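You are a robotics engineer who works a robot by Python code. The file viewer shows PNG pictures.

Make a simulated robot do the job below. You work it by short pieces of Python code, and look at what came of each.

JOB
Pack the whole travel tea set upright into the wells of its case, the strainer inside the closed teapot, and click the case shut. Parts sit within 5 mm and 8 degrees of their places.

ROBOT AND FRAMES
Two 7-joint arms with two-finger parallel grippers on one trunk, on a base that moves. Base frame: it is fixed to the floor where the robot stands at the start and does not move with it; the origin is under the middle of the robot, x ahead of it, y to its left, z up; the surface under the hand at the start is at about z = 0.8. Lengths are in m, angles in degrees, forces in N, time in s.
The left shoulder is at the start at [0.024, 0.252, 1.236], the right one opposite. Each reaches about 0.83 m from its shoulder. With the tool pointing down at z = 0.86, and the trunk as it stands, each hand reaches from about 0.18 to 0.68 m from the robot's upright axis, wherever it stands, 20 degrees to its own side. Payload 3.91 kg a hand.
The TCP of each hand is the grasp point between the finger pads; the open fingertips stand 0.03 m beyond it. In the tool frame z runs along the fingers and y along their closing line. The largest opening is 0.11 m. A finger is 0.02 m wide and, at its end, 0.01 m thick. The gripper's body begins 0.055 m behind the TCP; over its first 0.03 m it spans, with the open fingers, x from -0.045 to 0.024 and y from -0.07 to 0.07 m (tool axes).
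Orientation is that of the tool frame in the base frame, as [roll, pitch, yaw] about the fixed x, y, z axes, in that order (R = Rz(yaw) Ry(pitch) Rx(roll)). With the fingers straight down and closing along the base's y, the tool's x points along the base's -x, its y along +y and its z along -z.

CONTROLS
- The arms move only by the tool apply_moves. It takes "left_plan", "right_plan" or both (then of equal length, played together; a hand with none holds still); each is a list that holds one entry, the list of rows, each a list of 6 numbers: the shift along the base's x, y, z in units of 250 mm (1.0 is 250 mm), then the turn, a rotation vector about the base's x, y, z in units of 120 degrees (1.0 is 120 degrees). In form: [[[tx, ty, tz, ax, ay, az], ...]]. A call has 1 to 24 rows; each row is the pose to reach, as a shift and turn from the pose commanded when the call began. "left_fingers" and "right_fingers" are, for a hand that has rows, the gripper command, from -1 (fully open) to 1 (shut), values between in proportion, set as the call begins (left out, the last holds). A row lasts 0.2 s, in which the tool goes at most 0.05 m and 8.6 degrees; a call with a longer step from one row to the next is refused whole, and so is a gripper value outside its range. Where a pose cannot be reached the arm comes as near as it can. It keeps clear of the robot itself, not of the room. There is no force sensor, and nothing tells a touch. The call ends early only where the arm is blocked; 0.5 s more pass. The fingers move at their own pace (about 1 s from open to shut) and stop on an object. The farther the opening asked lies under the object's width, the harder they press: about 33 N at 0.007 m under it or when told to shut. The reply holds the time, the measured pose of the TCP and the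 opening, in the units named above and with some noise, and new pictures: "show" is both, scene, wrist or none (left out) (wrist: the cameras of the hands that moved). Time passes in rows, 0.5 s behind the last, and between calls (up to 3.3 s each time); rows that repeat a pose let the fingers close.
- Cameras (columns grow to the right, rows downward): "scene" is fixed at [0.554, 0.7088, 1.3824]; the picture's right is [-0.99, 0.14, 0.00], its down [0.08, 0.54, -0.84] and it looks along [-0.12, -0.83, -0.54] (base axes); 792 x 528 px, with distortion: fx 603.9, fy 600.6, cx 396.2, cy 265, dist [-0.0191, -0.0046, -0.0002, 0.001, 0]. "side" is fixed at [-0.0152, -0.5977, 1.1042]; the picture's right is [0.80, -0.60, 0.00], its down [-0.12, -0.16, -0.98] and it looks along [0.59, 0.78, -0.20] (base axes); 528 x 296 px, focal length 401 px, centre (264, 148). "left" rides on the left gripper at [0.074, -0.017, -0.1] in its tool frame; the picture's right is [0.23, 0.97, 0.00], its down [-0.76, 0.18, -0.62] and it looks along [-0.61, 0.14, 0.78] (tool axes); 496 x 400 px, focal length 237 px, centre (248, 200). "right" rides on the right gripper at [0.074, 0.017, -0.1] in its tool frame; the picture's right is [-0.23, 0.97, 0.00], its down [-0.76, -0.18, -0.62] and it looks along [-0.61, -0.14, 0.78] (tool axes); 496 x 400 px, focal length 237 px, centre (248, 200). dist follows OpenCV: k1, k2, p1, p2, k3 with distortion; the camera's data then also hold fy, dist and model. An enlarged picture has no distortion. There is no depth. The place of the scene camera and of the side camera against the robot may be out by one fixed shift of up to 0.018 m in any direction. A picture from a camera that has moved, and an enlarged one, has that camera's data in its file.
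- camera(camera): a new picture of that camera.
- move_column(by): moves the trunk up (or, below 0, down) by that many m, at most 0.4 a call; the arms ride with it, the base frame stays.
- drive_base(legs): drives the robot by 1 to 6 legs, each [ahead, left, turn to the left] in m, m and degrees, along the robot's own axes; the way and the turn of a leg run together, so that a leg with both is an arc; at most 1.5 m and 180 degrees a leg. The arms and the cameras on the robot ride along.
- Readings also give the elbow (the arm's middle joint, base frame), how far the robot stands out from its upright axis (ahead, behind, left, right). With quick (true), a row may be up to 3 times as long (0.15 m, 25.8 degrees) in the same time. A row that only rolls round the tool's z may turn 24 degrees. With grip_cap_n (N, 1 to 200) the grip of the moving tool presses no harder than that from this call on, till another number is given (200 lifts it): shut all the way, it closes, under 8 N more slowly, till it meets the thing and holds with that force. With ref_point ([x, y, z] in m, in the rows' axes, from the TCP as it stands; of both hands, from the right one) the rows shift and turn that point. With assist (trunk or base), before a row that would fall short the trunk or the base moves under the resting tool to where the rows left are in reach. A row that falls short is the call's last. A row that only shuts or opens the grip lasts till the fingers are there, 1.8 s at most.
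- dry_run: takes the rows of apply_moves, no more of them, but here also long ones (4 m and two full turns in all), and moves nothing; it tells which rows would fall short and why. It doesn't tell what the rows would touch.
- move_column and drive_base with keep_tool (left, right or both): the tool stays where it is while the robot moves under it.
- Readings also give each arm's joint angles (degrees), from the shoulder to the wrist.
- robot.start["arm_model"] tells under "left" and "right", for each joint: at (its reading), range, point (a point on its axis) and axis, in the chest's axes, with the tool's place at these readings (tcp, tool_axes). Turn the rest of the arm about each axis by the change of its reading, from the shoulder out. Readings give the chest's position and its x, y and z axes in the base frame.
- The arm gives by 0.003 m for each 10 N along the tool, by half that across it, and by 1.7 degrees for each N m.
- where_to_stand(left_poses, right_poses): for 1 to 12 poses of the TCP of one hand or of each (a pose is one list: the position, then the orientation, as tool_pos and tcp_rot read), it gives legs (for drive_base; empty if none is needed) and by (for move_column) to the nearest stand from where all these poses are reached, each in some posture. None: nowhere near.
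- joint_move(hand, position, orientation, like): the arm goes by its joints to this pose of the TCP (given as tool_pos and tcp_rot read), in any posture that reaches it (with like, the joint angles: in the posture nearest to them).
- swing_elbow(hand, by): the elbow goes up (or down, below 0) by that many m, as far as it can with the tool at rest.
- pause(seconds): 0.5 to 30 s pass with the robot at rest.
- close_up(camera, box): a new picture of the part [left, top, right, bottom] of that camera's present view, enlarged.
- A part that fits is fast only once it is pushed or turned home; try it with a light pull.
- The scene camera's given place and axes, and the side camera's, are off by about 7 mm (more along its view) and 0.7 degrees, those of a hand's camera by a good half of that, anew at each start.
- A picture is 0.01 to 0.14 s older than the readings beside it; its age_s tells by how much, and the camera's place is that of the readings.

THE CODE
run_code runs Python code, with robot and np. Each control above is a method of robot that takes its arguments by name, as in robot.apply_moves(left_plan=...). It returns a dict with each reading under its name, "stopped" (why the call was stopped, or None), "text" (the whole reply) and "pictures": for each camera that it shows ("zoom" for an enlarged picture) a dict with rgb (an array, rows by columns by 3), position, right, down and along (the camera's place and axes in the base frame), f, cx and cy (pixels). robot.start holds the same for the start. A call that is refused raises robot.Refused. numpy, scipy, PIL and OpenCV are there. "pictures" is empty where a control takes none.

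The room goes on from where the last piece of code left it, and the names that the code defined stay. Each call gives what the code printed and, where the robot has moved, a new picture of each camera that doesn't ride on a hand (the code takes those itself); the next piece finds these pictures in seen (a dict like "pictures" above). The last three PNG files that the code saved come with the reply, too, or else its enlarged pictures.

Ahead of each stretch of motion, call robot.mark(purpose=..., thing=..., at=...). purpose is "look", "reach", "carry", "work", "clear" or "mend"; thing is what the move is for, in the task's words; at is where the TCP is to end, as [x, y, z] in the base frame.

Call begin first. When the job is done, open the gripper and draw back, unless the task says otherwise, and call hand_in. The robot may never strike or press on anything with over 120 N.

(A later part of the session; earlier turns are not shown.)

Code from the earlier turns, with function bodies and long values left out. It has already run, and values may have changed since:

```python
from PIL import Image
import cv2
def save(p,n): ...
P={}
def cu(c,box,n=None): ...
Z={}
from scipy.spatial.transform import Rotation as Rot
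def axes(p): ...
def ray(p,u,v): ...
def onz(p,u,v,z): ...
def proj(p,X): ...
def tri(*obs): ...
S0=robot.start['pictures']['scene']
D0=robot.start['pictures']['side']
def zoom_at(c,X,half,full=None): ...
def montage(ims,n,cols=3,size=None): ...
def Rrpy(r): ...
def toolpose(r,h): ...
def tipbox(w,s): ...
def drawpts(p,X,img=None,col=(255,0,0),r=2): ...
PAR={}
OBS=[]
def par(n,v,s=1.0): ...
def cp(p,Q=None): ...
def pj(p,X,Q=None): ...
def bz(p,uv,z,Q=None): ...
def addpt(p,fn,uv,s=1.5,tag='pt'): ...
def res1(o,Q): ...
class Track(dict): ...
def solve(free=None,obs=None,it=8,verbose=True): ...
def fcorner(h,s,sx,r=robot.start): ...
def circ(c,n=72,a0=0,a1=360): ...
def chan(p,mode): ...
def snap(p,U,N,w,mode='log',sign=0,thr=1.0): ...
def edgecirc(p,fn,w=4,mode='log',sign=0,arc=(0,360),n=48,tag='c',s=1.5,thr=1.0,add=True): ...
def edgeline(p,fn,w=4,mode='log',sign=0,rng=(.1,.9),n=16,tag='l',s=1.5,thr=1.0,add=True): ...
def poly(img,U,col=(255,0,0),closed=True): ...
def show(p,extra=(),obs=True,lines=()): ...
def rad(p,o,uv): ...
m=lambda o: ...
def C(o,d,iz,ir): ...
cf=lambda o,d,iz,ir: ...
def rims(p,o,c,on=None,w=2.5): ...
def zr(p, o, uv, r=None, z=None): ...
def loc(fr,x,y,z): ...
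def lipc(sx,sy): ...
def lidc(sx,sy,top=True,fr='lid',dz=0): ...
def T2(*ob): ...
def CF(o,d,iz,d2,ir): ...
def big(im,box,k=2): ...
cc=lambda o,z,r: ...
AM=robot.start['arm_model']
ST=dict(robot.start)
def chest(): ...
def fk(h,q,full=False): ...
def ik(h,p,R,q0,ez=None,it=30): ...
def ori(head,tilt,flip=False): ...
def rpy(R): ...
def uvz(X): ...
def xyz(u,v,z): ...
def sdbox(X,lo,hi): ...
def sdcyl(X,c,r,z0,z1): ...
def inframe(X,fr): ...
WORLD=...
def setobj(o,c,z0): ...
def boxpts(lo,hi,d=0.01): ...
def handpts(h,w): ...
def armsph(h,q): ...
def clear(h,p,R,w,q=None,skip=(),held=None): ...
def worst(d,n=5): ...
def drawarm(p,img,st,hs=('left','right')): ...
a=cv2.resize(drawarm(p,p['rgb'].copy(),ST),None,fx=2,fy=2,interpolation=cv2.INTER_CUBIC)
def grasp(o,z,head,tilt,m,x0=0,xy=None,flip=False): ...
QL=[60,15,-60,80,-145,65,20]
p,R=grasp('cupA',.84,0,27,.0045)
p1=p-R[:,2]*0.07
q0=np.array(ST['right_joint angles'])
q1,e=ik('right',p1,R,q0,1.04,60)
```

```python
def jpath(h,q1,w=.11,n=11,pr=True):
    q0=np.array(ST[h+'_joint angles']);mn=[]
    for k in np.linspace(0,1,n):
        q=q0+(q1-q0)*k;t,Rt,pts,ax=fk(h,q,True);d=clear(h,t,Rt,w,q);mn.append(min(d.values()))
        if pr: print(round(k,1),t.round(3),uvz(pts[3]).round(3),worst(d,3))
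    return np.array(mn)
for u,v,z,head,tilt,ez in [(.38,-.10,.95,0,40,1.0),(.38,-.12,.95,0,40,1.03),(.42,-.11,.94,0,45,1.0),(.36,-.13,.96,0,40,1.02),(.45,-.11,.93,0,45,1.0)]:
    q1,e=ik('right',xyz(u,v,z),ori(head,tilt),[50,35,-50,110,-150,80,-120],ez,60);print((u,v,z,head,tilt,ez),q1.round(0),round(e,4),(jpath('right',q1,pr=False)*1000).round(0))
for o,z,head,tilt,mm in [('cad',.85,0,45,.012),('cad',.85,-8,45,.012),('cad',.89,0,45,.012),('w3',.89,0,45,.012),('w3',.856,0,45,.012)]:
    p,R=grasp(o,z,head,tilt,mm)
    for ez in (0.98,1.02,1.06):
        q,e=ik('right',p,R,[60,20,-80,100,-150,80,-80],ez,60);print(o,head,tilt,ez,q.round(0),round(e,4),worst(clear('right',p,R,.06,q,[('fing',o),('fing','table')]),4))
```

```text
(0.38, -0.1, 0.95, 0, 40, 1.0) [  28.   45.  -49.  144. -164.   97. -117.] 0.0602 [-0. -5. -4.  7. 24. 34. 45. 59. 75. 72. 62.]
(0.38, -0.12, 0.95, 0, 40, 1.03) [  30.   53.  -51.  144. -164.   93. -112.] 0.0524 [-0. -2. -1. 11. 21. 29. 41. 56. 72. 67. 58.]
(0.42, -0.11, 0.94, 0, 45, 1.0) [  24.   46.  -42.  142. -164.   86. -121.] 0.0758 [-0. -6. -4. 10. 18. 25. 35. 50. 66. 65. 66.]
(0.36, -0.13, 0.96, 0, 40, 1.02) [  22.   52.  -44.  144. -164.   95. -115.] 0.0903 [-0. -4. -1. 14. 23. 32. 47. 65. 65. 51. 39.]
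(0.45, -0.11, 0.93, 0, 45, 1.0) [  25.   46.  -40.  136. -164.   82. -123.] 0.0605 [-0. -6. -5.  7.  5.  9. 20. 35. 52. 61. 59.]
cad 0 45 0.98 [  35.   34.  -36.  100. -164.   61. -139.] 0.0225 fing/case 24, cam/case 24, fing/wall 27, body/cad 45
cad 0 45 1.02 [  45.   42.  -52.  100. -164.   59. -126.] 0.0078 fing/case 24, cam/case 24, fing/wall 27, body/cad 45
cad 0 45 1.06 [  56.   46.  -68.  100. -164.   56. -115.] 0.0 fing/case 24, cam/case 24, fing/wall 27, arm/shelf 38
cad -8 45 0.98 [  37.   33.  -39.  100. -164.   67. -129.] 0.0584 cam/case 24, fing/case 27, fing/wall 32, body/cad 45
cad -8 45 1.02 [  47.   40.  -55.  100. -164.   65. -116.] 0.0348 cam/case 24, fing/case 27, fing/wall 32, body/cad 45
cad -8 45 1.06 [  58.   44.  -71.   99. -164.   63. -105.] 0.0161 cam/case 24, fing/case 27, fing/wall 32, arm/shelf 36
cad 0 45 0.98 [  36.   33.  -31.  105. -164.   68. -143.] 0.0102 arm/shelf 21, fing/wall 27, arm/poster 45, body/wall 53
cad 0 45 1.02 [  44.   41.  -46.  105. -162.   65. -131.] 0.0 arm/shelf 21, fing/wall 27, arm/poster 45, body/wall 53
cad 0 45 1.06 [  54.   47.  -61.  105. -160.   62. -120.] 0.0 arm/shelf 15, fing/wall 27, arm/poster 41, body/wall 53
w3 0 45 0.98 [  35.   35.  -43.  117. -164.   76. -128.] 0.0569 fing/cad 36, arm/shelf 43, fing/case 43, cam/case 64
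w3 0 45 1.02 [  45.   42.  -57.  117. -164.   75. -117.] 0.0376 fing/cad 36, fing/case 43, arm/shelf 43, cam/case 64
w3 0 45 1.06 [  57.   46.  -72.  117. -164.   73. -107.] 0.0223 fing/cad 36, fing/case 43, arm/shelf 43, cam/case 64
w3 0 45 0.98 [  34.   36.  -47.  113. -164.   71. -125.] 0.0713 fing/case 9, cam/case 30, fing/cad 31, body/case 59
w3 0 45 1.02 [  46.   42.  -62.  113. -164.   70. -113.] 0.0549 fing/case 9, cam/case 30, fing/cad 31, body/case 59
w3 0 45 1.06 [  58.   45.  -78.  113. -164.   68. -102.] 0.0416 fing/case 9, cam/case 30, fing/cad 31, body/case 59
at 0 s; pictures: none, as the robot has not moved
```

```python
def marg(h,q): lo,hi=np.array(AM[h]['range']).T;return np.minimum(q-lo,hi-q).min()
for head,tilt in [(10,40),(15,42),(20,42),(20,45),(25,45)]:
  for ez in (1.01,1.05):
    s=''
    for o,z in [('cad',.85),('cad',.888),('w3',.888),('w3',.856)]:
        p,R=grasp(o,z,head,tilt,.012)
        q,e=ik('right',p,R,[50,40,-50,100,-150,70,-130],ez,60);s+=f' | {q[4]:.0f} {q[6]:.0f} e{e*1000:.0f} '+worst(clear('right',p,R,.058,q,[('fing',o),('fing','table')]),1)
    print(head,tilt,ez,s)
for u,v,z,head,tilt,ez in [(.42,-.15,.95,20,38,1.04),(.40,-.15,.96,20,35,1.04),(.44,-.16,.95,20,40,1.04),(.46,-.17,.94,20,42,1.04),(.42,-.18,.96,20,35,1.04)]:
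    q1,e=ik('right',xyz(u,v,z),ori(head,tilt),[50,35,-50,110,-150,80,-120],ez,60);print((u,v,z,head,tilt,ez),q1.round(0),round(e,4),(jpath('right',q1,pr=False)*1000).round(0))
```

```text
10 40 1.01  | -152 -148 e0 fing/wall 22 | -151 -151 e0 arm/shelf 11 | -159 -135 e0 arm/shelf 22 | -162 -132 e0 fing/case 9
10 40 1.05  | -150 -137 e0 fing/wall 22 | -148 -141 e0 arm/shelf 7 | -157 -125 e0 arm/shelf 22 | -160 -122 e0 fing/case 9
15 42 1.01  | -149 -155 e0 fing/wall 20 | -147 -157 e0 arm/shelf 15 | -157 -141 e0 arm/shelf 26 | -160 -138 e0 fing/case 9
15 42 1.05  | -148 -144 e0 fing/wall 20 | -145 -147 e0 arm/shelf 11 | -156 -130 e0 arm/shelf 26 | -160 -127 e0 fing/case 9
20 42 1.01  | -143 -164 e0 fing/wall 18 | -142 -165 e0 arm/shelf 15 | -153 -148 e0 arm/shelf 23 | -156 -146 e0 fing/case 9
20 42 1.05  | -142 -153 e0 fing/wall 18 | -140 -155 e0 arm/shelf 10 | -152 -138 e0 arm/shelf 23 | -156 -134 e0 fing/case 9
20 45 1.01  | -145 -162 e0 fing/wall 18 | -144 -164 e0 fing/wall 18 | -156 -146 e0 fing/cad 30 | -159 -144 e0 fing/case 9
20 45 1.05  | -145 -150 e0 fing/wall 18 | -142 -153 e0 arm/shelf 16 | -156 -135 e0 fing/cad 30 | -160 -131 e0 fing/case 9
25 45 1.01  | -138 -172 e0 fing/wall 16 | -137 -172 e4 fing/wall 16 | -150 -154 e0 arm/shelf 29 | -153 -152 e0 fing/case 9
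25 45 1.05  | -138 -161 e0 fing/wall 16 | -136 -163 e0 arm/shelf 15 | -151 -143 e0 arm/shelf 29 | -155 -140 e0 fing/case 9
(0.42, -0.15, 0.95, 20, 38, 1.04) [  12.   56.  -20.  141. -147.   72. -147.] 0.0 [-0. -3.  2.  5.  1.  0.  7. 18. 28. 35. 42.]
(0.4, -0.15, 0.96, 20, 35, 1.04) [  13.   56.  -20.  144. -145.   78. -146.] 0.0066 [-0. -3.  3.  9.  7.  8. 11. 19. 28. 37. 46.]
(0.44, -0.16, 0.95, 20, 40, 1.04) [  10.   56.  -16.  138. -145.   68. -151.] 0.0 [-0. -3.  2.  0. -5. -8. -0. 11. 22. 31. 34.]
(0.46, -0.17, 0.94, 20, 42, 1.04) [   9.   56.  -14.  134. -145.   63. -154.] 0.0 [ -0.  -3.   2.  -6. -10. -11.  -2.   8.  23.  37.  43.]
(0.42, -0.18, 0.96, 20, 35, 1.04) [   6.   55.   -8.  141. -139.   76. -154.] 0.0 [-0. -3.  4.  5.  0. -2.  0. 10. 18. 24. 30.]
at 0 s; pictures: none, as the robot has not moved
```

```python
def ecl(h,q1,n=21):
    q0=np.array(ST[h+'_joint angles']);o=[];o2=[]
    for k in np.linspace(0,1,n):
        q=q0+(q1-q0)*k;X,r=armsph(h,q);o.append(min((WORLD['shelf'](X)-r).min(),(WORLD['poster'](X)-r).min()))
        t,R=fk(h,q);o2.append(min(clear(h,t,R,.11).values()))
    return (np.array(o)*1000).round(0)[:15],round(min(o2)*1000)
for u,v,z,head,tilt,ez in [(.39,-.15,.96,20,33,1.04),(.38,-.15,.97,17,30,1.04),(.38,-.17,.97,17,30,1.07),(.38,-.20,.97,17,30,1.07),(.37,-.20,.97,17,28,1.10),(.36,-.22,.98,17,25,1.07),(.38,-.14,.96,17,30,1.02)]:
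    q1,e=ik('right',xyz(u,v,z),ori(head,tilt),[50,35,-50,110,-150,80,-120],ez,60);print((u,v,z,head,tilt,ez),q1.round(0),round(e,4),*ecl('right',q1))
pS=cp(dict(Z['sh_s2'],cam='scene'));pD=cp(dict(Z['sh_d'],cam='side'))
X,e=tri((pS,371,160),(pD,406,66));print('poster low corner',uvz(X).round(3),e)
X,e=tri((pS,342,155),(pD,357,48));print('poster print corner',uvz(X).round(3),e)
X,e=tri((pS,260,0),(pD,375,18));print(uvz(X).round(3),e)
```

```text
(0.39, -0.15, 0.96, 20, 33, 1.04) [  14.   56.  -20.  144. -144.   81. -145.] 0.0171 [-0. -4. -3. -1.  2. 10. 18. 27. 35. 42. 43. 44. 46. 48. 52.] 8
(0.38, -0.15, 0.97, 17, 30, 1.04) [  18.   55.  -23.  144. -143.   88. -140.] 0.0347 [-0. -3. -2. -1.  2.  9. 15. 24. 32. 40. 44. 45. 46. 48. 51.] 8
(0.38, -0.17, 0.97, 17, 30, 1.07) [  13.   62.  -19.  144. -140.   82. -139.] 0.0391 [-0. -3. -0.  1.  6. 12. 21. 28. 36. 38. 38. 40. 42. 44. 47.] 7
(0.38, -0.2, 0.97, 17, 30, 1.07) [  -2.   61.   -2.  144. -137.   80. -147.] 0.0391 [-0. -4. -1.  1.  8. 16. 25. 33. 37. 35. 35. 37. 39. 42. 46.] 5
(0.37, -0.2, 0.97, 17, 28, 1.1) [  -1.   67.   -5.  144. -136.   78. -141.] 0.0503 [-0. -3.  1.  3. 10. 19. 26. 34. 34. 33. 34. 36. 39. 43. 47.] 6
(0.36, -0.22, 0.98, 17, 25, 1.07) [  -7.   59.    9.  144. -130.   87. -150.] 0.0591 [-0. -4. -2.  0.  9. 18. 27. 34. 37. 35. 35. 37. 39. 42. 46.] 6
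(0.38, -0.14, 0.96, 17, 30, 1.02) [  18.   51.  -24.  144. -146.   90. -142.] 0.0245 [-0. -4. -4. -3. -1.  6. 14. 22. 32. 40. 48. 49. 51. 53. 56.] 11
poster low corner [ 0.461 -0.281  1.132] [np.float64(0.7), np.float64(0.7)]
poster print corner [ 0.467 -0.237  1.144] [np.float64(0.2), np.float64(0.2)]
[ 0.495 -0.224  1.181] [np.float64(16.9), np.float64(16.9)]
at 0 s; pictures: none, as the robot has not moved
```

```python
ST0=dict(ST)
def simbase(dx,dy,dth):
    global ST
    ST=dict(ST0);Rz=Rot.from_euler('z',dth,degrees=True).as_matrix()
    ST['chest position']=Rz@np.array(ST0['chest position'])+[dx,dy,0];ST['chest axes']=(Rz@np.array(ST0['chest axes']).T).T
def best(h,o,z,head,tilt,mm,w,flip=False,q0=None,ezs=(1.0,1.04,1.08,1.12,1.16),skip=()):
    p,R=grasp(o,z,head,tilt,mm,flip=flip);s=''
    for ez in ezs:
        q,e=ik(h,p,R,q0,ez,40);X,r=armsph(h,q);c=min((WORLD[k](X)-r).min() for k in('shelf','poster'))
        s+=f' | {ez}: m{marg(h,q):.0f} c{c*1000:.0f}'+(' X' if e>1e-3 else '')
    print(h[0],o,z,head,tilt,'j2 %.0f j4 %.0f'%(q[1],q[3]),s)
QR=[50,35,-50,110,-150,80,-120]
for B in [(-.02,-.07,-8),(-.03,-.11,0)]:
    simbase(*B);print('BASE',B)
    for h in['left','right']: print(h,worst(clear(h,*fk(h,ST[h+'_joint angles']),.11,ST[h+'_joint angles']),3))
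    for a in [('cupA',.84,15,25,.0045,.07),('w2',.846,10,25,.0045,.07),('cad',.888,10,42,.012,.06),('w3',.856,10,42,.012,.06)]: best('right',*a,q0=QR)
    for a in [('pot',.835,-42,30,.002,.09),('cupB',.84,-25,30,.0045,.08),('cupC',.84,-16,28,.0045,.08),('plid',.8175,-16,20,.003,.04),('w2',.902,-35,30,.0045,.06),('w1',.89,-45,20,.003,.04)]: best('left',*a,flip=True,q0=QL)
    for a in [('lid',.8925,74,35,.015,.04),('lid',.95,74,35,.015,.04),('case',.985,-15.7,35,.015,.04),('case',.915,-15.7,35,.015,.04)]: best('left',*a,q0=[70,10,-80,100,-130,90,-100],ezs=(1.08,1.12,1.16,1.2))
    p,R=grasp('cupA',.84,15,25,.0045);q1,e=ik('right',p-R[:,2]*.07,R,QR,1.05,60);print(q1.round(0),ecl('right',q1))
ST=dict(ST0)
print(onz(P['right'],130,120,0).round(2),onz(P['right'],45,200,0).round(2),onz(S0,510,392,0).round(2),onz(S0,525,505,0.03).round(2))
```

```text
BASE (-0.02, -0.07, -8)
left body/poster 36, body/shelf 39, fing/shelf 49
right body/shelf 56, body/poster 60, arm/poster 67
r cupA 0.84 15 25 j2 -1 j4 96  | 1.0: m7 c117 | 1.04: m15 c73 | 1.08: m22 c36 | 1.12: m25 c16 | 1.16: m22 c13
r w2 0.846 10 25 j2 23 j4 104  | 1.0: m11 c44 | 1.04: m17 c44 | 1.08: m22 c41 | 1.12: m27 c21 | 1.16: m30 c9
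r cad 0.888 10 42 j2 30 j4 89  | 1.0: m6 c15 | 1.04: m12 c14 | 1.08: m15 c0 | 1.12: m18 c-17 | 1.16: m20 c-34
r w3 0.856 10 42 j2 24 j4 98  | 1.0: m0 c57 X | 1.04: m2 c57 | 1.08: m5 c41 | 1.12: m7 c19 | 1.16: m8 c3
l pot 0.835 -42 30 j2 25 j4 75  | 1.0: m19 c34 | 1.04: m30 c30 | 1.08: m38 c22 | 1.12: m46 c9 | 1.16: m38 c-4
l cupB 0.84 -25 30 j2 38 j4 82  | 1.0: m17 c31 | 1.04: m26 c31 | 1.08: m33 c28 | 1.12: m38 c21 | 1.16: m42 c12
l cupC 0.84 -16 28 j2 58 j4 83  | 1.0: m23 c38 | 1.04: m32 c38 | 1.08: m39 c38 | 1.12: m45 c38 | 1.16: m51 c38
l plid 0.8175 -16 20 j2 49 j4 85  | 1.0: m21 c38 | 1.04: m30 c38 | 1.08: m37 c38 | 1.12: m44 c38 | 1.16: m44 c35
l w2 0.902 -35 30 j2 13 j4 101  | 1.0: m7 c38 | 1.04: m15 c38 | 1.08: m21 c38 | 1.12: m26 c38 | 1.16: m30 c38
l w1 0.89 -45 20 j2 15 j4 110  | 1.0: m18 c79 | 1.04: m25 c79 | 1.08: m30 c79 | 1.12: m34 c79 | 1.16: m34 c79
l lid 0.8925 74 35 j2 40 j4 102  | 1.08: m1 c19 | 1.12: m7 c19 | 1.16: m13 c19 | 1.2: m21 c19
l lid 0.95 74 35 j2 45 j4 107  | 1.08: m0 c2 X | 1.12: m0 c2 X | 1.16: m3 c2 | 1.2: m10 c2
l case 0.985 -15.7 35 j2 9 j4 107  | 1.08: m13 c43 | 1.12: m20 c43 | 1.16: m25 c43 | 1.2: m31 c43
l case 0.915 -15.7 35 j2 5 j4 102  | 1.08: m12 c68 | 1.12: m18 c68 | 1.16: m23 c68 | 1.2: m28 c66
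[  69.    6.  -84.  108. -146.   94. -109.] (array([67., 62., 57., 52., 47., 40., 35., 29., 25., 24., 24., 24., 25.,
       26., 29.]), 24)
BASE (-0.03, -0.11, 0)
left body/shelf 53, body/poster 57, fing/shelf 70
right arm/poster 34, body/shelf 44, body/poster 45
r cupA 0.84 15 25 j2 0 j4 94  | 1.0: m5 c101 | 1.04: m14 c49 | 1.08: m21 c10 | 1.12: m26 c-9 | 1.16: m23 c-8
r w2 0.846 10 25 j2 25 j4 106  | 1.0: m9 c44 | 1.04: m16 c44 | 1.08: m21 c16 | 1.12: m25 c-7 | 1.16: m29 c-18
r cad 0.888 10 42 j2 34 j4 94  | 1.0: m3 c15 | 1.04: m8 c12 | 1.08: m11 c-8 | 1.12: m14 c-30 | 1.16: m16 c-50
r w3 0.856 10 42 j2 26 j4 101  | 1.0: m0 c57 X | 1.04: m0 c49 X | 1.08: m3 c21 | 1.12: m5 c-6 | 1.16: m7 c-23
l pot 0.835 -42 30 j2 16 j4 64  | 1.0: m12 c34 | 1.04: m32 c31 | 1.08: m40 c23 | 1.12: m41 c14 | 1.16: m36 c2
l cupB 0.84 -25 30 j2 28 j4 69  | 1.0: m14 c31 | 1.04: m28 c31 | 1.08: m39 c28 | 1.12: m47 c23 | 1.16: m40 c15
l cupC 0.84 -16 28 j2 45 j4 67  | 1.0: m16 c38 | 1.04: m33 c38 | 1.08: m45 c38 | 1.12: m55 c38 | 1.16: m46 c38
l plid 0.8175 -16 20 j2 38 j4 71  | 1.0: m16 c38 | 1.04: m31 c38 | 1.08: m42 c38 | 1.12: m51 c38 | 1.16: m41 c36
l w2 0.902 -35 30 j2 11 j4 98  | 1.0: m10 c38 | 1.04: m17 c38 | 1.08: m23 c38 | 1.12: m28 c38 | 1.16: m33 c38
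l w1 0.89 -45 20 j2 14 j4 108  | 1.0: m19 c79 | 1.04: m27 c79 | 1.08: m32 c79 | 1.12: m36 c79 | 1.16: m36 c79
l lid 0.8925 74 35 j2 34 j4 93  | 1.08: m5 c19 | 1.12: m11 c19 | 1.16: m17 c19 | 1.2: m25 c19
l lid 0.95 74 35 j2 38 j4 98  | 1.08: m0 c2 X | 1.12: m1 c2 | 1.16: m8 c2 | 1.2: m14 c2
l case 0.985 -15.7 35 j2 8 j4 105  | 1.08: m14 c43 | 1.12: m20 c43 | 1.16: m26 c43 | 1.2: m31 c43
l case 0.915 -15.7 35 j2 4 j4 101  | 1.08: m12 c68 | 1.12: m18 c68 | 1.16: m23 c68 | 1.2: m27 c68
[  69.    6.  -82.  106. -147.   97. -105.] (array([ 34.,  29.,  23.,  16.,  11.,   6.,   2.,  -4.,  -8., -10., -11.,
       -11.,  -9.,  -7.,  -5.]), 13)
[ 0.56 -0.81  0.  ] [ 0.91 -1.63  0.  ] [ 0.   -0.61  0.  ] [ 0.1  -0.19  0.03]
at 0 s; pictures: none, as the robot has not moved
```

```python
def otherarm(h):
    o='left' if h=='right' else 'right';q=ST[o+'_joint angles'];t,R=fk(o,q);X,r=armsph(o,q)
    H=np.vstack([t+v[::3]@R.T for v in handpts(o,ST[o+'_width']).values()]);X=np.vstack([X,H]);r=np.r_[r,np.zeros(len(H))]
    WORLD['other']=lambda Y:(np.linalg.norm(Y[:,None]-X[None],axis=2)-r).min(1)
for B in [(-.02,-.04,-10),(-.025,-.05,-9)]:
    simbase(*B);print('BASE',B);WORLD.pop('other',None)
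    for h in['left','right']: print(h,worst(clear(h,*fk(h,ST[h+'_joint angles']),.11,ST[h+'_joint angles']),3))
    otherarm('right')
    p,R=grasp('cupA',.84,15,25,.0045)
    for back in(.06,0):
        q1,e=ik('right',p-R[:,2]*back,R,QR,1.04,60);print('cupA',q1.round(0),ecl('right',q1),worst(clear('right',p-R[:,2]*back,R,.08,q1)))
    for u,v,z,head,tilt,ez in [(.45,-.15,.94,15,40,1.04),(.42,-.14,.95,15,38,1.04)]:
        q1,e=ik('right',xyz(u,v,z),ori(head,tilt),QR,ez,60);print((u,v,z,head,tilt,ez),q1.round(0),round(e,4),*ecl('right',q1))
    for a in [('cad',.888,15,42,.012,.06),('w3',.856,15,42,.012,.06)]: best('right',*a,q0=QR)
ST=dict(ST0);WORLD.pop('other')
```

```text
BASE (-0.02, -0.04, -10)
left body/poster 39, body/shelf 41, fing/shelf 53
right body/shelf 67, body/poster 72, arm/poster 78
cupA [  67.    9.  -82.  109. -148.   93. -114.] (array([78., 72., 67., 62., 58., 52., 47., 43., 41., 41., 42., 43., 44.,
       46., 50.]), 26) fing/cupA 51, body/other 52, fing/case 61, arm/other 63, arm/shelf 85
cupA [  67.    7.  -88.   99. -149.   82. -114.] (array([78., 71., 65., 60., 55., 48., 43., 39., 36., 36., 37., 39., 41.,
       44., 48.]), 14) fing/cupA 11, fing/table 32, fing/case 36, arm/other 53, body/cupA 68
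(0.45, -0.15, 0.94, 15, 40, 1.04) [  49.   45.  -57.  125. -151.   71. -138.] 0.0 [78. 80. 77. 74. 73. 70. 61. 54. 47. 42. 38. 36. 35. 34. 34.] 2
(0.42, -0.14, 0.95, 15, 38, 1.04) [  50.   44.  -59.  130. -151.   77. -134.] 0.0 [78. 80. 77. 75. 75. 73. 69. 64. 59. 56. 54. 53. 53. 53. 54.] 16
r cad 0.888 15 42 j2 32 j4 87  | 1.0: m8 c15 | 1.04: m19 c14 | 1.08: m22 c1 | 1.12: m25 c-14 | 1.16: m26 c-29
r w3 0.856 15 42 j2 27 j4 98  | 1.0: m5 c55 | 1.04: m8 c55 | 1.08: m9 c49 | 1.12: m10 c31 | 1.16: m9 c15
BASE (-0.025, -0.05, -9)
left body/shelf 43, body/poster 43, fing/shelf 57
right body/shelf 66, body/poster 72, arm/poster 78
cupA [  67.    8.  -82.  108. -148.   93. -113.] (array([78., 72., 66., 61., 57., 50., 45., 41., 38., 38., 39., 40., 41.,
       43., 47.]), 21) body/other 48, fing/cupA 51, arm/other 58, fing/case 61, arm/shelf 83
cupA [  67.    6.  -88.   97. -149.   82. -114.] (array([78., 71., 64., 59., 53., 46., 40., 36., 34., 33., 34., 36., 38.,
       41., 45.]), 14) fing/cupA 11, fing/table 32, fing/case 36, arm/other 48, body/cupA 68
(0.45, -0.15, 0.94, 15, 40, 1.04) [  50.   44.  -58.  125. -152.   72. -136.] 0.0 [78. 77. 74. 73. 72. 69. 62. 54. 48. 43. 39. 37. 35. 34. 34.] 3
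(0.42, -0.14, 0.95, 15, 38, 1.04) [  51.   43.  -60.  130. -152.   78. -133.] 0.0 [78. 78. 75. 73. 73. 71. 70. 64. 60. 56. 54. 53. 53. 54. 54.] 16
r cad 0.888 15 42 j2 31 j4 87  | 1.0: m9 c15 | 1.04: m18 c14 | 1.08: m22 c1 | 1.12: m24 c-15 | 1.16: m25 c-31
r w3 0.856 15 42 j2 27 j4 97  | 1.0: m4 c55 | 1.04: m7 c55 | 1.08: m9 c47 | 1.12: m10 c28 | 1.16: m10 c13
at 0 s; pictures: none, as the robot has not moved
```

```python
def upd(r,pr=True):
    global ST
    for k,v in r.items():
        if k not in('pictures','text'): ST[k]=v
    if pr: print(r['text'])
    return r
p,R=grasp('cupA',.84,15,25,.0045)
robot.mark(purpose='reach',thing='cup',at=p.round(3).tolist())
r=upd(robot.drive_base(legs=[[-0.02,-0.04,-10]]))
for h in['left','right']: print(h,fk(h,ST[h+'_joint angles'])[0].round(4),worst(clear(h,*fk(h,ST[h+'_joint angles']),.11,ST[h+'_joint angles']),3))
```

```text
t: 1.7
left_tool_pos: [0.4033, 0.0395, 1.1105]
left_tcp_rot: [-179.9, 0.0, 170.1]
left_width: 0.11
left_joint angles: [102.5, 38.1, -77.7, 113.8, -85.7, 101.1, -103.9]
left_elbow: [0.3536, 0.3368, 1.2403]
right_tool_pos: [0.2917, -0.2233, 1.1101]
right_tcp_rot: [-180.0, 0.0, 169.9]
right_width: 0.1099
right_joint angles: [93.4, 34.7, -66.8, 125.6, -86.4, 109.0, -90.1]
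right_elbow: [0.2093, -0.5033, 1.2002]
trunk travel left (down, up): [-0.489, 0.025]
robot x, y, heading: [-0.0247, -0.0327, -9.8]
stands out: [0.451, 0.28, 0.503, 0.491]
chest position: [-0.0185, -0.0369, 1.2413]
chest axes: [[0.9585, -0.1701, -0.2288], [0.1746, 0.9846, -0.0004], [0.2254, -0.0396, 0.9735]]
left [0.4025 0.0401 1.1107] body/shelf 43, body/poster 43, fing/shelf 57
right [ 0.291  -0.223   1.1106] body/shelf 71, body/poster 76, arm/poster 81
at 2 s; pictures: scene, side
```

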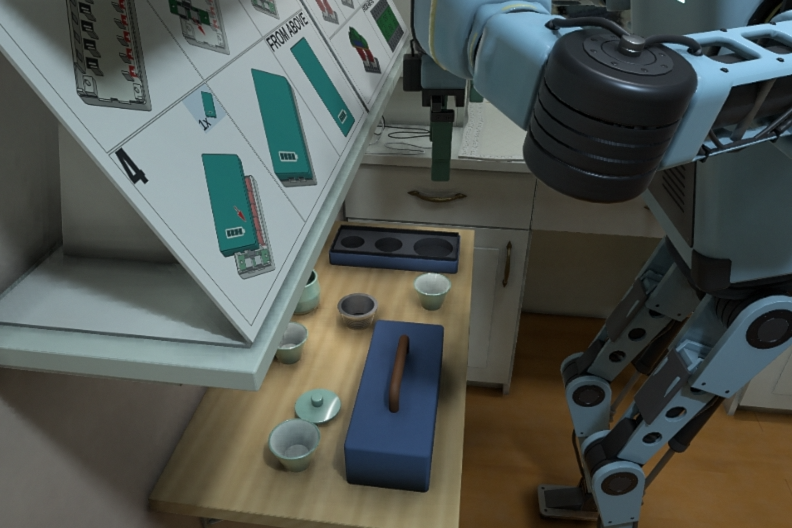

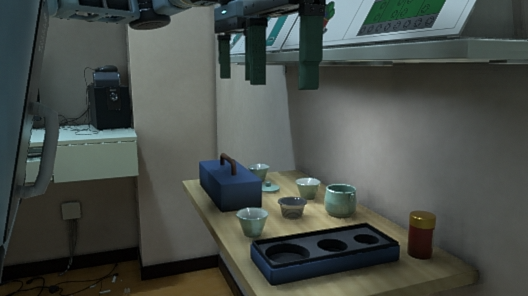

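```python
VS=[.0003]*3+[np.radians(.07)]*3
for c in['left','right']:
    par('v_0'+c,[0]*6,VS)
    for o in OBS:
        if o['p']['cam']==c and o['tag']!='fing': o['p']['view']='v_0'+c
NV=[0]
KIND={}
def kind(o): return KIND.get(o,o)
def centre(o):
    k=kind(o)
    if o+'z' in PAR: return np.r_[PAR[o][:2],PAR[o+'z'][0]]
    d='cupd' if k.startswith('cup') else 'wd' if k[0]=='w' else k+'d'
    return np.r_[PAR[o][:2],PAR[d][0]]
def look(c,objs,half=0.045,name='a.png',free=None,ws=(6,2.5),cols=3,verbose=True):
    full=robot.camera(camera=c)['pictures'][c];full['cam']=c;NV[0]+=1;vn='v_%d%s'%(NV[0],c)
    if c in('left','right'): par(vn,[0]*6,VS);full['view']=vn
    ps={}
    for o in objs:
        p=zoom_at(c,centre(o),half,cp(full));p['view']=vn;ps[o]=p
    for w in ws:
        OBS[:]=[o for o in OBS if not any(o['p'] is p for p in ps.values())]
        for o,p in ps.items(): rims(p,kind(o),c,o,w)
        solve(free,verbose=(w==ws[-1] and verbose),it=5)
    montage([full['rgb']]+[show(p) for p in ps.values()],name,cols)
    if vn in PAR: print(vn,(PAR[vn]*1000).round(1))
    return full,ps
look('left',['cupB','pot','plid','cupC','w2'],verbose=False);_=look('right',['w1','w2','w3','cupA','pot'],name='b.png')
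```

```text
v_1left [ 0.5  0.2 -0.3 -1.2  1.9  1.7]
cam_left [-0.2 -0.9  3.6 -0.6  1.  -9.1] +- [0.3 0.4 0.6 1.4 1.4 1.2]
cam_right [ 0.4 -1.7 -4.5  4.4 -5.9 -2.8] +- [0.3 0.4 0.6 1.4 1.2 1.1]
cam_scene [  1.3   3.4  -6.1 -12.1   3.1   3.3] +- [0.9 0.7 1.6 0.7 1.  0.8]
cam_side [ 1.6 -1.6  4.9  1.2 -2.1 -2.8] +- [0.8 0.6 1.2 0.5 1.1 0.7]
fing [ 9.6 55.6 30. ] +- [0.1 0.2 0.5]
tz [800.] +- [1.4]
cupA [389.4 -28.8] +- [0.3 0.3]
cupB [611.6  62.3] +- [0.5 0.4]
cupC [602.5 245.6] +- [0.6 0.6]
str [507.8  -2.5] +- [0.4 0.3]
pot [594.9 -54.9] +- [0.5 0.4]
plid [575.5 167.2] +- [0.5 0.5]
cad [ 562.7 -258.9] +- [0.6 0.5]
w1 [ 361.4 -160.4] +- [0.3 0.3]
w2 [ 437. -182.] +- [0.4 0.4]
w3 [ 499.1 -199.8] +- [0.4 0.4]
cupd [840.3  29.4  26.9] +- [0.7 0.1 0.1]
strd [832.3  30.3  24.7] +- [0.7 0.1 0.1]
potd [856.2  30.8  27.7] +- [0.6 0.1 0.1]
plidd [807.   29.3] +- [0.7 0.1]
cadd [869.4  19.6] +- [0.7 0.2]
wd [823.1  34.6  24.5  20.9] +- [0.7 0.1 0.1 0.1]
case [ 424.2 -178.5 -274.3] +- [0.5 0.6 4. ]
lip [107.7  43.3 831.8] +- [0.4 0.5 0.8]
lid [ 473.   191.4 1291.9] +- [0.7 0.9 4.9]
lidd [109.3  45.9 862.7] +- [0.8 0.5 1.1]
v_2right [-0.1 -0.1  0.4  0.1 -1.1 -1.2]
at 2 s; pictures: a.png, b.png
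```

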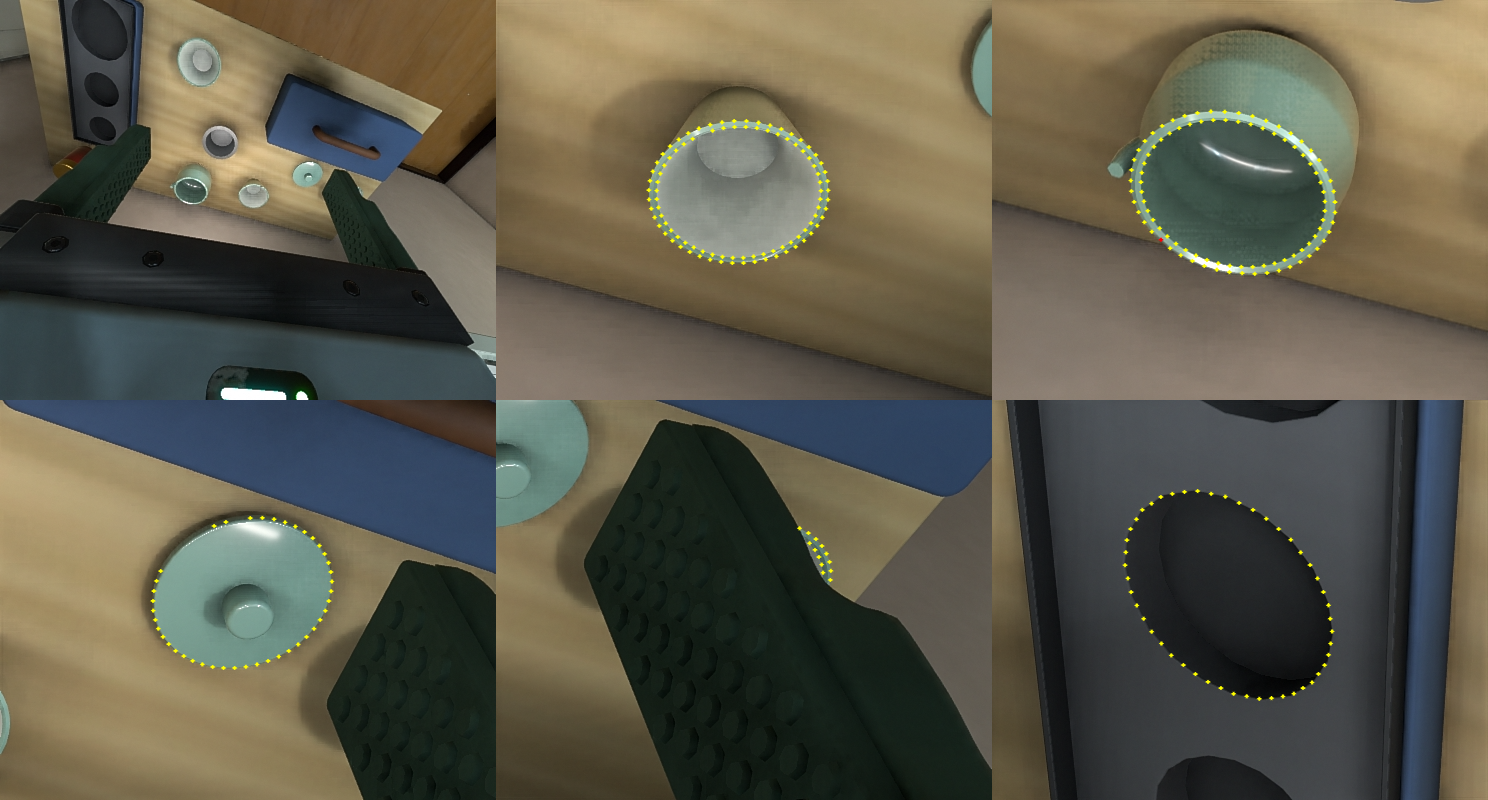

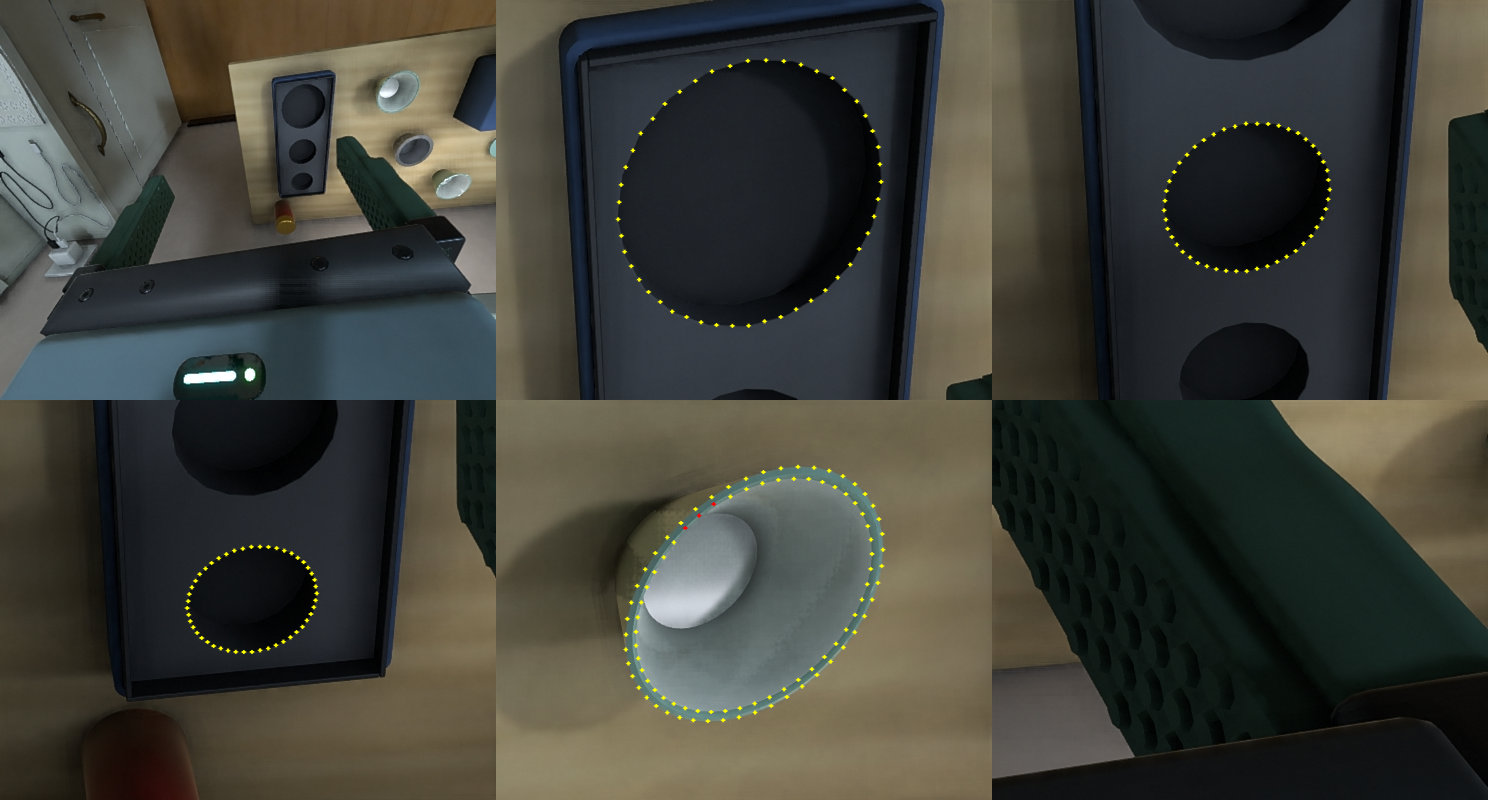

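```python
CMD={}
otherarm('right')
pA,RA=grasp('cupA',.840,15,25,.007)
p1=pA-RA[:,2]*.055
q1,e=ik('right',p1,RA,QR,1.04,60);print(q1.round(1),e);mn=jpath('right',q1)
if mn.min()>0.015:
    robot.mark(purpose='reach',thing='cup',at=pA.round(3).tolist())
    r=upd(robot.joint_move(hand='right',position=p1.tolist(),orientation=rpy(RA).tolist(),like=q1.tolist()));CMD['right']=(p1,RA)
    print(p1.round(4),rpy(RA).round(1))
```

```text
[  66.4    8.9  -82.4  107.8 -147.9   91.1 -114.7] 2.1136375938040694e-08
0.0 [ 0.291 -0.223  1.111] [ 0.338 -0.428  1.199] body/shelf 71, body/poster 76, arm/poster 81
0.1 [ 0.306 -0.207  1.089] [ 0.341 -0.414  1.183] body/shelf 53, body/poster 60, arm/poster 70
0.2 [ 0.32  -0.19   1.067] [ 0.343 -0.4    1.167] body/shelf 42, body/poster 51, arm/poster 62
0.3 [ 0.331 -0.173  1.045] [ 0.344 -0.386  1.151] body/shelf 35, body/poster 45, arm/shelf 51
0.4 [ 0.341 -0.155  1.023] [ 0.343 -0.371  1.134] body/shelf 33, body/poster 44, arm/shelf 45
0.5 [ 0.349 -0.137  1.001] [ 0.34  -0.357  1.117] body/shelf 34, body/other 44, arm/shelf 46
0.6 [ 0.354 -0.119  0.98 ] [ 0.336 -0.343  1.101] body/other 32, body/shelf 40, arm/shelf 48
0.7 [ 0.358 -0.099  0.961] [ 0.331 -0.328  1.085] body/other 29, body/shelf 49, arm/shelf 54
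0.8 [ 0.36  -0.079  0.942] [ 0.324 -0.314  1.069] body/other 26, arm/other 53, arm/shelf 63
0.9 [ 0.36  -0.059  0.926] [ 0.316 -0.3    1.054] body/other 39, arm/other 52, fing/cupA 58
1.0 [ 0.358 -0.037  0.911] [ 0.306 -0.286  1.04 ] fing/case 51, fing/cupA 51, body/other 53
t: 3.9
left_tool_pos: [0.4026, 0.0374, 1.1102]
left_tcp_rot: [-179.9, 0.0, 170.1]
left_width: 0.11
left_joint angles: [102.4, 38.1, -77.7, 113.8, -85.7, 101.0, -103.9]
left_elbow: [0.3536, 0.3368, 1.2403]
right_tool_pos: [0.3579, -0.0376, 0.9112]
right_tcp_rot: [179.7, 25.1, -164.9]
right_width: 0.1099
right_joint angles: [68.7, 9.0, -84.6, 107.8, -146.1, 89.6, -112.7]
right_elbow: [0.2226, -0.36, 1.0466]
trunk travel left (down, up): [-0.489, 0.025]
robot x, y, heading: [-0.0248, -0.0328, -9.8]
stands out: [0.451, 0.28, 0.503, 0.334]
chest position: [-0.0179, -0.0392, 1.2406]
chest axes: [[0.9587, -0.1701, -0.228], [0.1747, 0.9846, 0.0001], [0.2244, -0.0399, 0.9737]]
[ 0.3575 -0.0373  0.9107] [-180.   25. -165.]
at 4 s; pictures: scene, side
```

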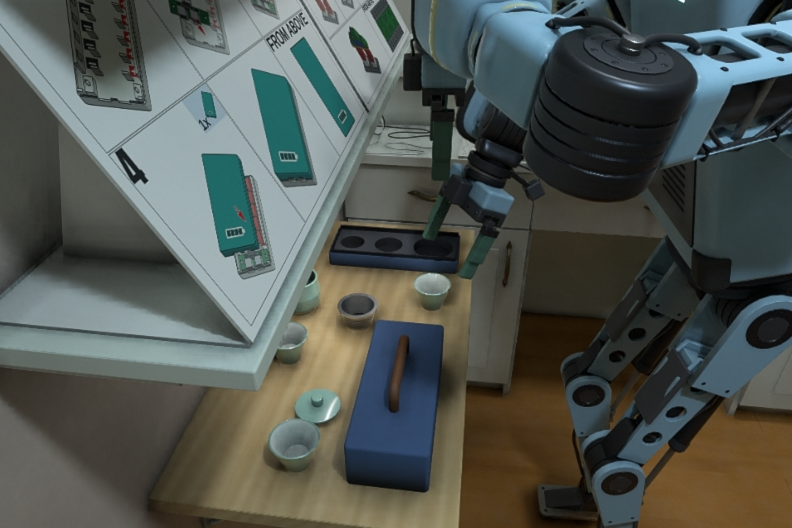

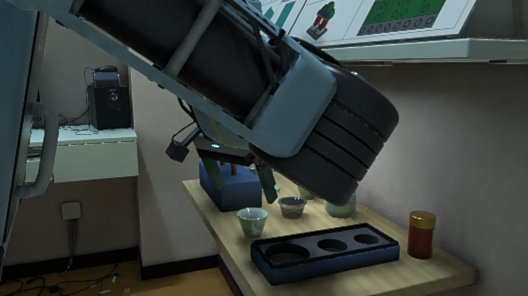

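```python
def summary(*names):
    for n in names: print(n,(PAR[n]*1000).round(1),end='; ')
    print()
_=look('right',['cupA','w2','w1','str'],verbose=False)
summary('cam_right','cupA','w2','w3','cad','cupd','wd')
t,R=toolpose(ST,'right')
a=zoom_at('scene',t+R@[0.02,0,-.1],0.13,cp(dict(S0,cam='scene')));b=zoom_at('side',t+R@[0.03,0,-.06],0.07,cp(dict(D0,cam='side')))
montage([drawarm(a,(255*(a['rgb']/255)**.7).astype(np.uint8),ST,['right']),drawarm(b,(255*(b['rgb']/255)**.7).astype(np.uint8),ST,['right'])],'b.png',2)
print(robot.camera(camera='right').keys())
```

```text
v_3right [-0.4 -0.1 -0.2  0.8 -1.7  1.2]
cam_right [ 0.4 -1.4 -5.   4.8 -6.4 -2. ]; cupA [389.5 -28.5]; w2 [ 437.  -181.7]; w3 [ 499.1 -199.6]; cad [ 562.7 -258.7]; cupd [840.7  29.4  27. ]; wd [823.5  34.6  24.5  20.9]; 
dict_keys(['stopped', 'text', 'taken', 'pictures'])
at 4 s; pictures: a.png, b.png
```

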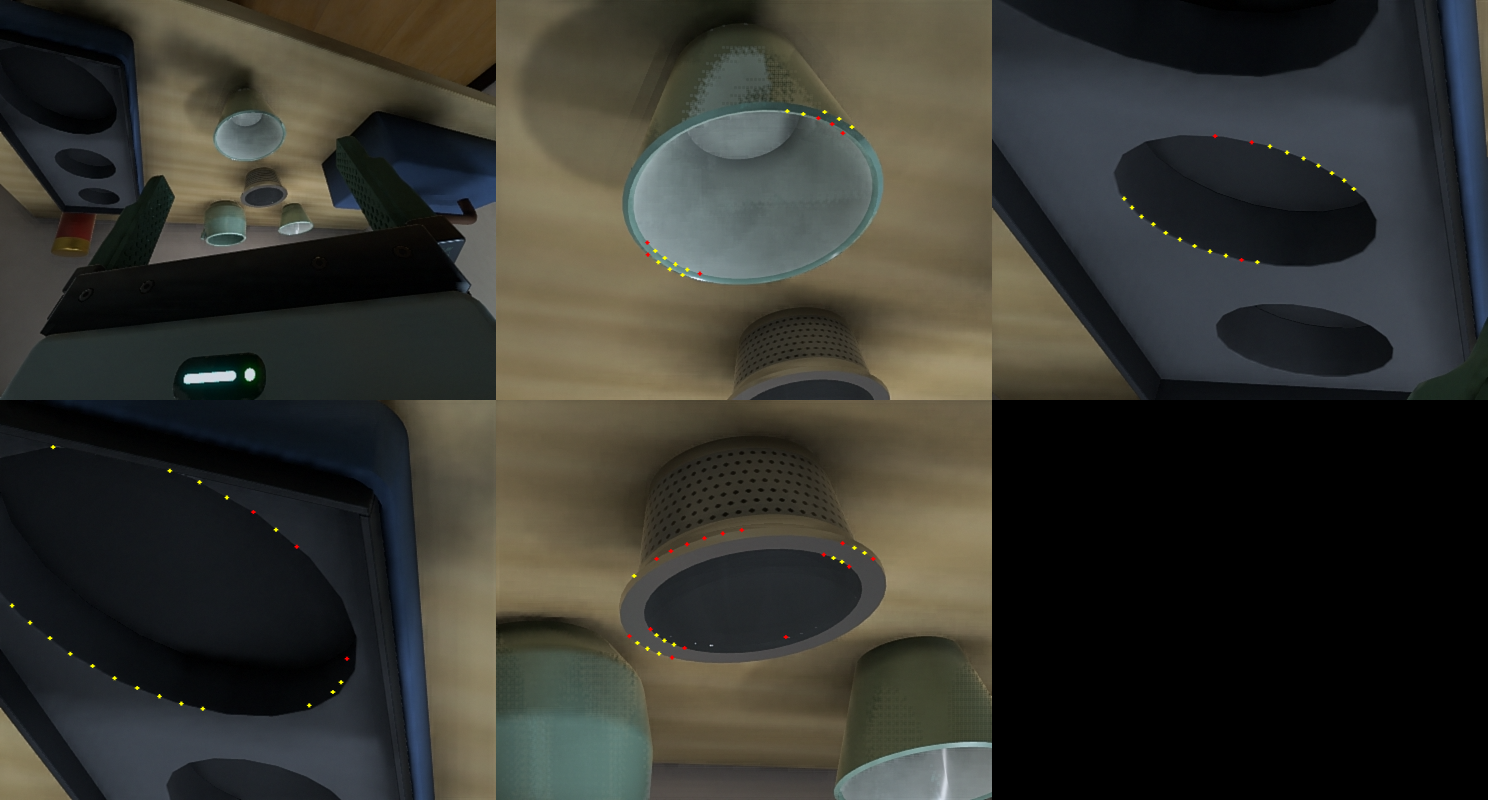

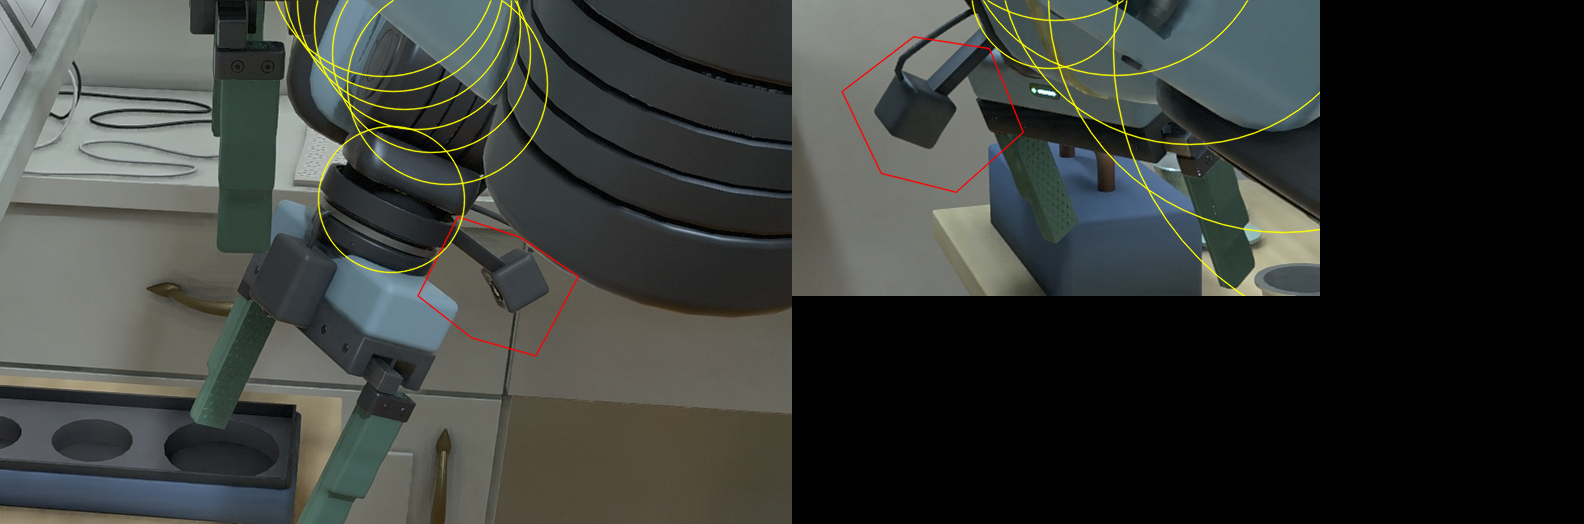

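```python
full3,ps3=_
OBS[:]=[o for o in OBS if not any(o['p'] is p for p in ps3.values())];PAR['v_3right'][:]=0;solve(verbose=False)
montage([show(ps3['cupA'],[cf('cupA','cupd',0,1)]),show(ps3['w2'],[cf('w2','wd',0,2),cf('w3','wd',0,3)]),show(ps3['str'],[cf('str','strd',0,1)])],'a.png',3)
t,R=toolpose(ST,'right');print(R.T@(full3['position']-t),(axes(full3)@R).round(4),full3['age_s'])
t,R=toolpose(ST0,'right');print(R.T@(P['right']['position']-t),(axes(P['right'])@R).round(4))
for k in range(3):
    f=robot.camera(camera='right')['pictures']['right'];print(f['position'],f['along'],f['age_s'])
```

```text
[ 0.07314735  0.01905754 -0.10152731] [[-0.2261  0.9741  0.0019]
 [-0.762  -0.1757 -0.6233]
 [-0.6068 -0.1423  0.782 ]] 0.032
[ 0.07423078  0.01757047 -0.0995    ] [[-0.2255  0.9742  0.0015]
 [-0.7614 -0.1752 -0.6242]
 [-0.6078 -0.1419  0.7813]]
[ 0.2475 -0.0482  0.9722] [ 0.8871  0.0962 -0.4514] 0.032
[ 0.2475 -0.0482  0.9722] [ 0.8871  0.0962 -0.4514] 0.032
[ 0.2475 -0.0482  0.9722] [ 0.8871  0.0962 -0.4514] 0.032
at 4 s; pictures: a.png
```

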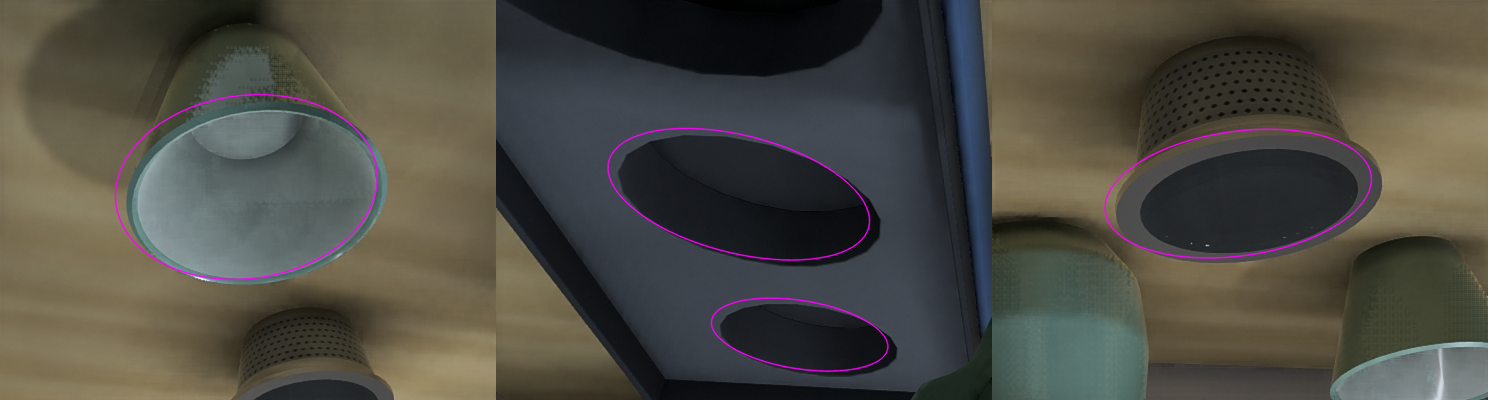

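```python
r=upd(robot.pause(seconds=0.5))
f=robot.camera(camera='right')['pictures']['right'];t,R=toolpose(ST,'right');print(f['position'],f['along'],f['age_s'],R.T@(f['position']-t))
f['cam']='right'
ps={o:zoom_at('right',centre(o),.045,cp(f)) for o in['cupA','w2','str']}
montage([show(ps['cupA'],[cf('cupA','cupd',0,1)]),show(ps['w2'],[cf('w2','wd',0,2),cf('w3','wd',0,3)]),show(ps['str'],[cf('str','strd',0,1)])],'a.png',3)
```

```text
t: 4.4
left_tool_pos: [0.4027, 0.0376, 1.1102]
left_tcp_rot: [-179.9, 0.0, 170.1]
left_width: 0.11
left_joint angles: [102.4, 38.1, -77.7, 113.8, -85.7, 101.0, -103.9]
left_elbow: [0.3536, 0.3368, 1.2403]
right_tool_pos: [0.3578, -0.0377, 0.9111]
right_tcp_rot: [179.8, 25.0, -164.9]
right_width: 0.1099
right_joint angles: [68.7, 9.1, -84.6, 107.8, -146.0, 89.6, -112.6]
right_elbow: [0.2226, -0.36, 1.0466]
trunk travel left (down, up): [-0.489, 0.025]
robot x, y, heading: [-0.0248, -0.0328, -9.8]
stands out: [0.451, 0.28, 0.503, 0.334]
chest position: [-0.0179, -0.039, 1.2406]
chest axes: [[0.9587, -0.1701, -0.228], [0.1747, 0.9846, 0.0], [0.2245, -0.0399, 0.9737]]
[ 0.2474 -0.0483  0.9722] [ 0.8868  0.0962 -0.452 ] 0.043 [ 0.07328235  0.01888019 -0.10152323]
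at 4 s; pictures: scene, side, a.png
```

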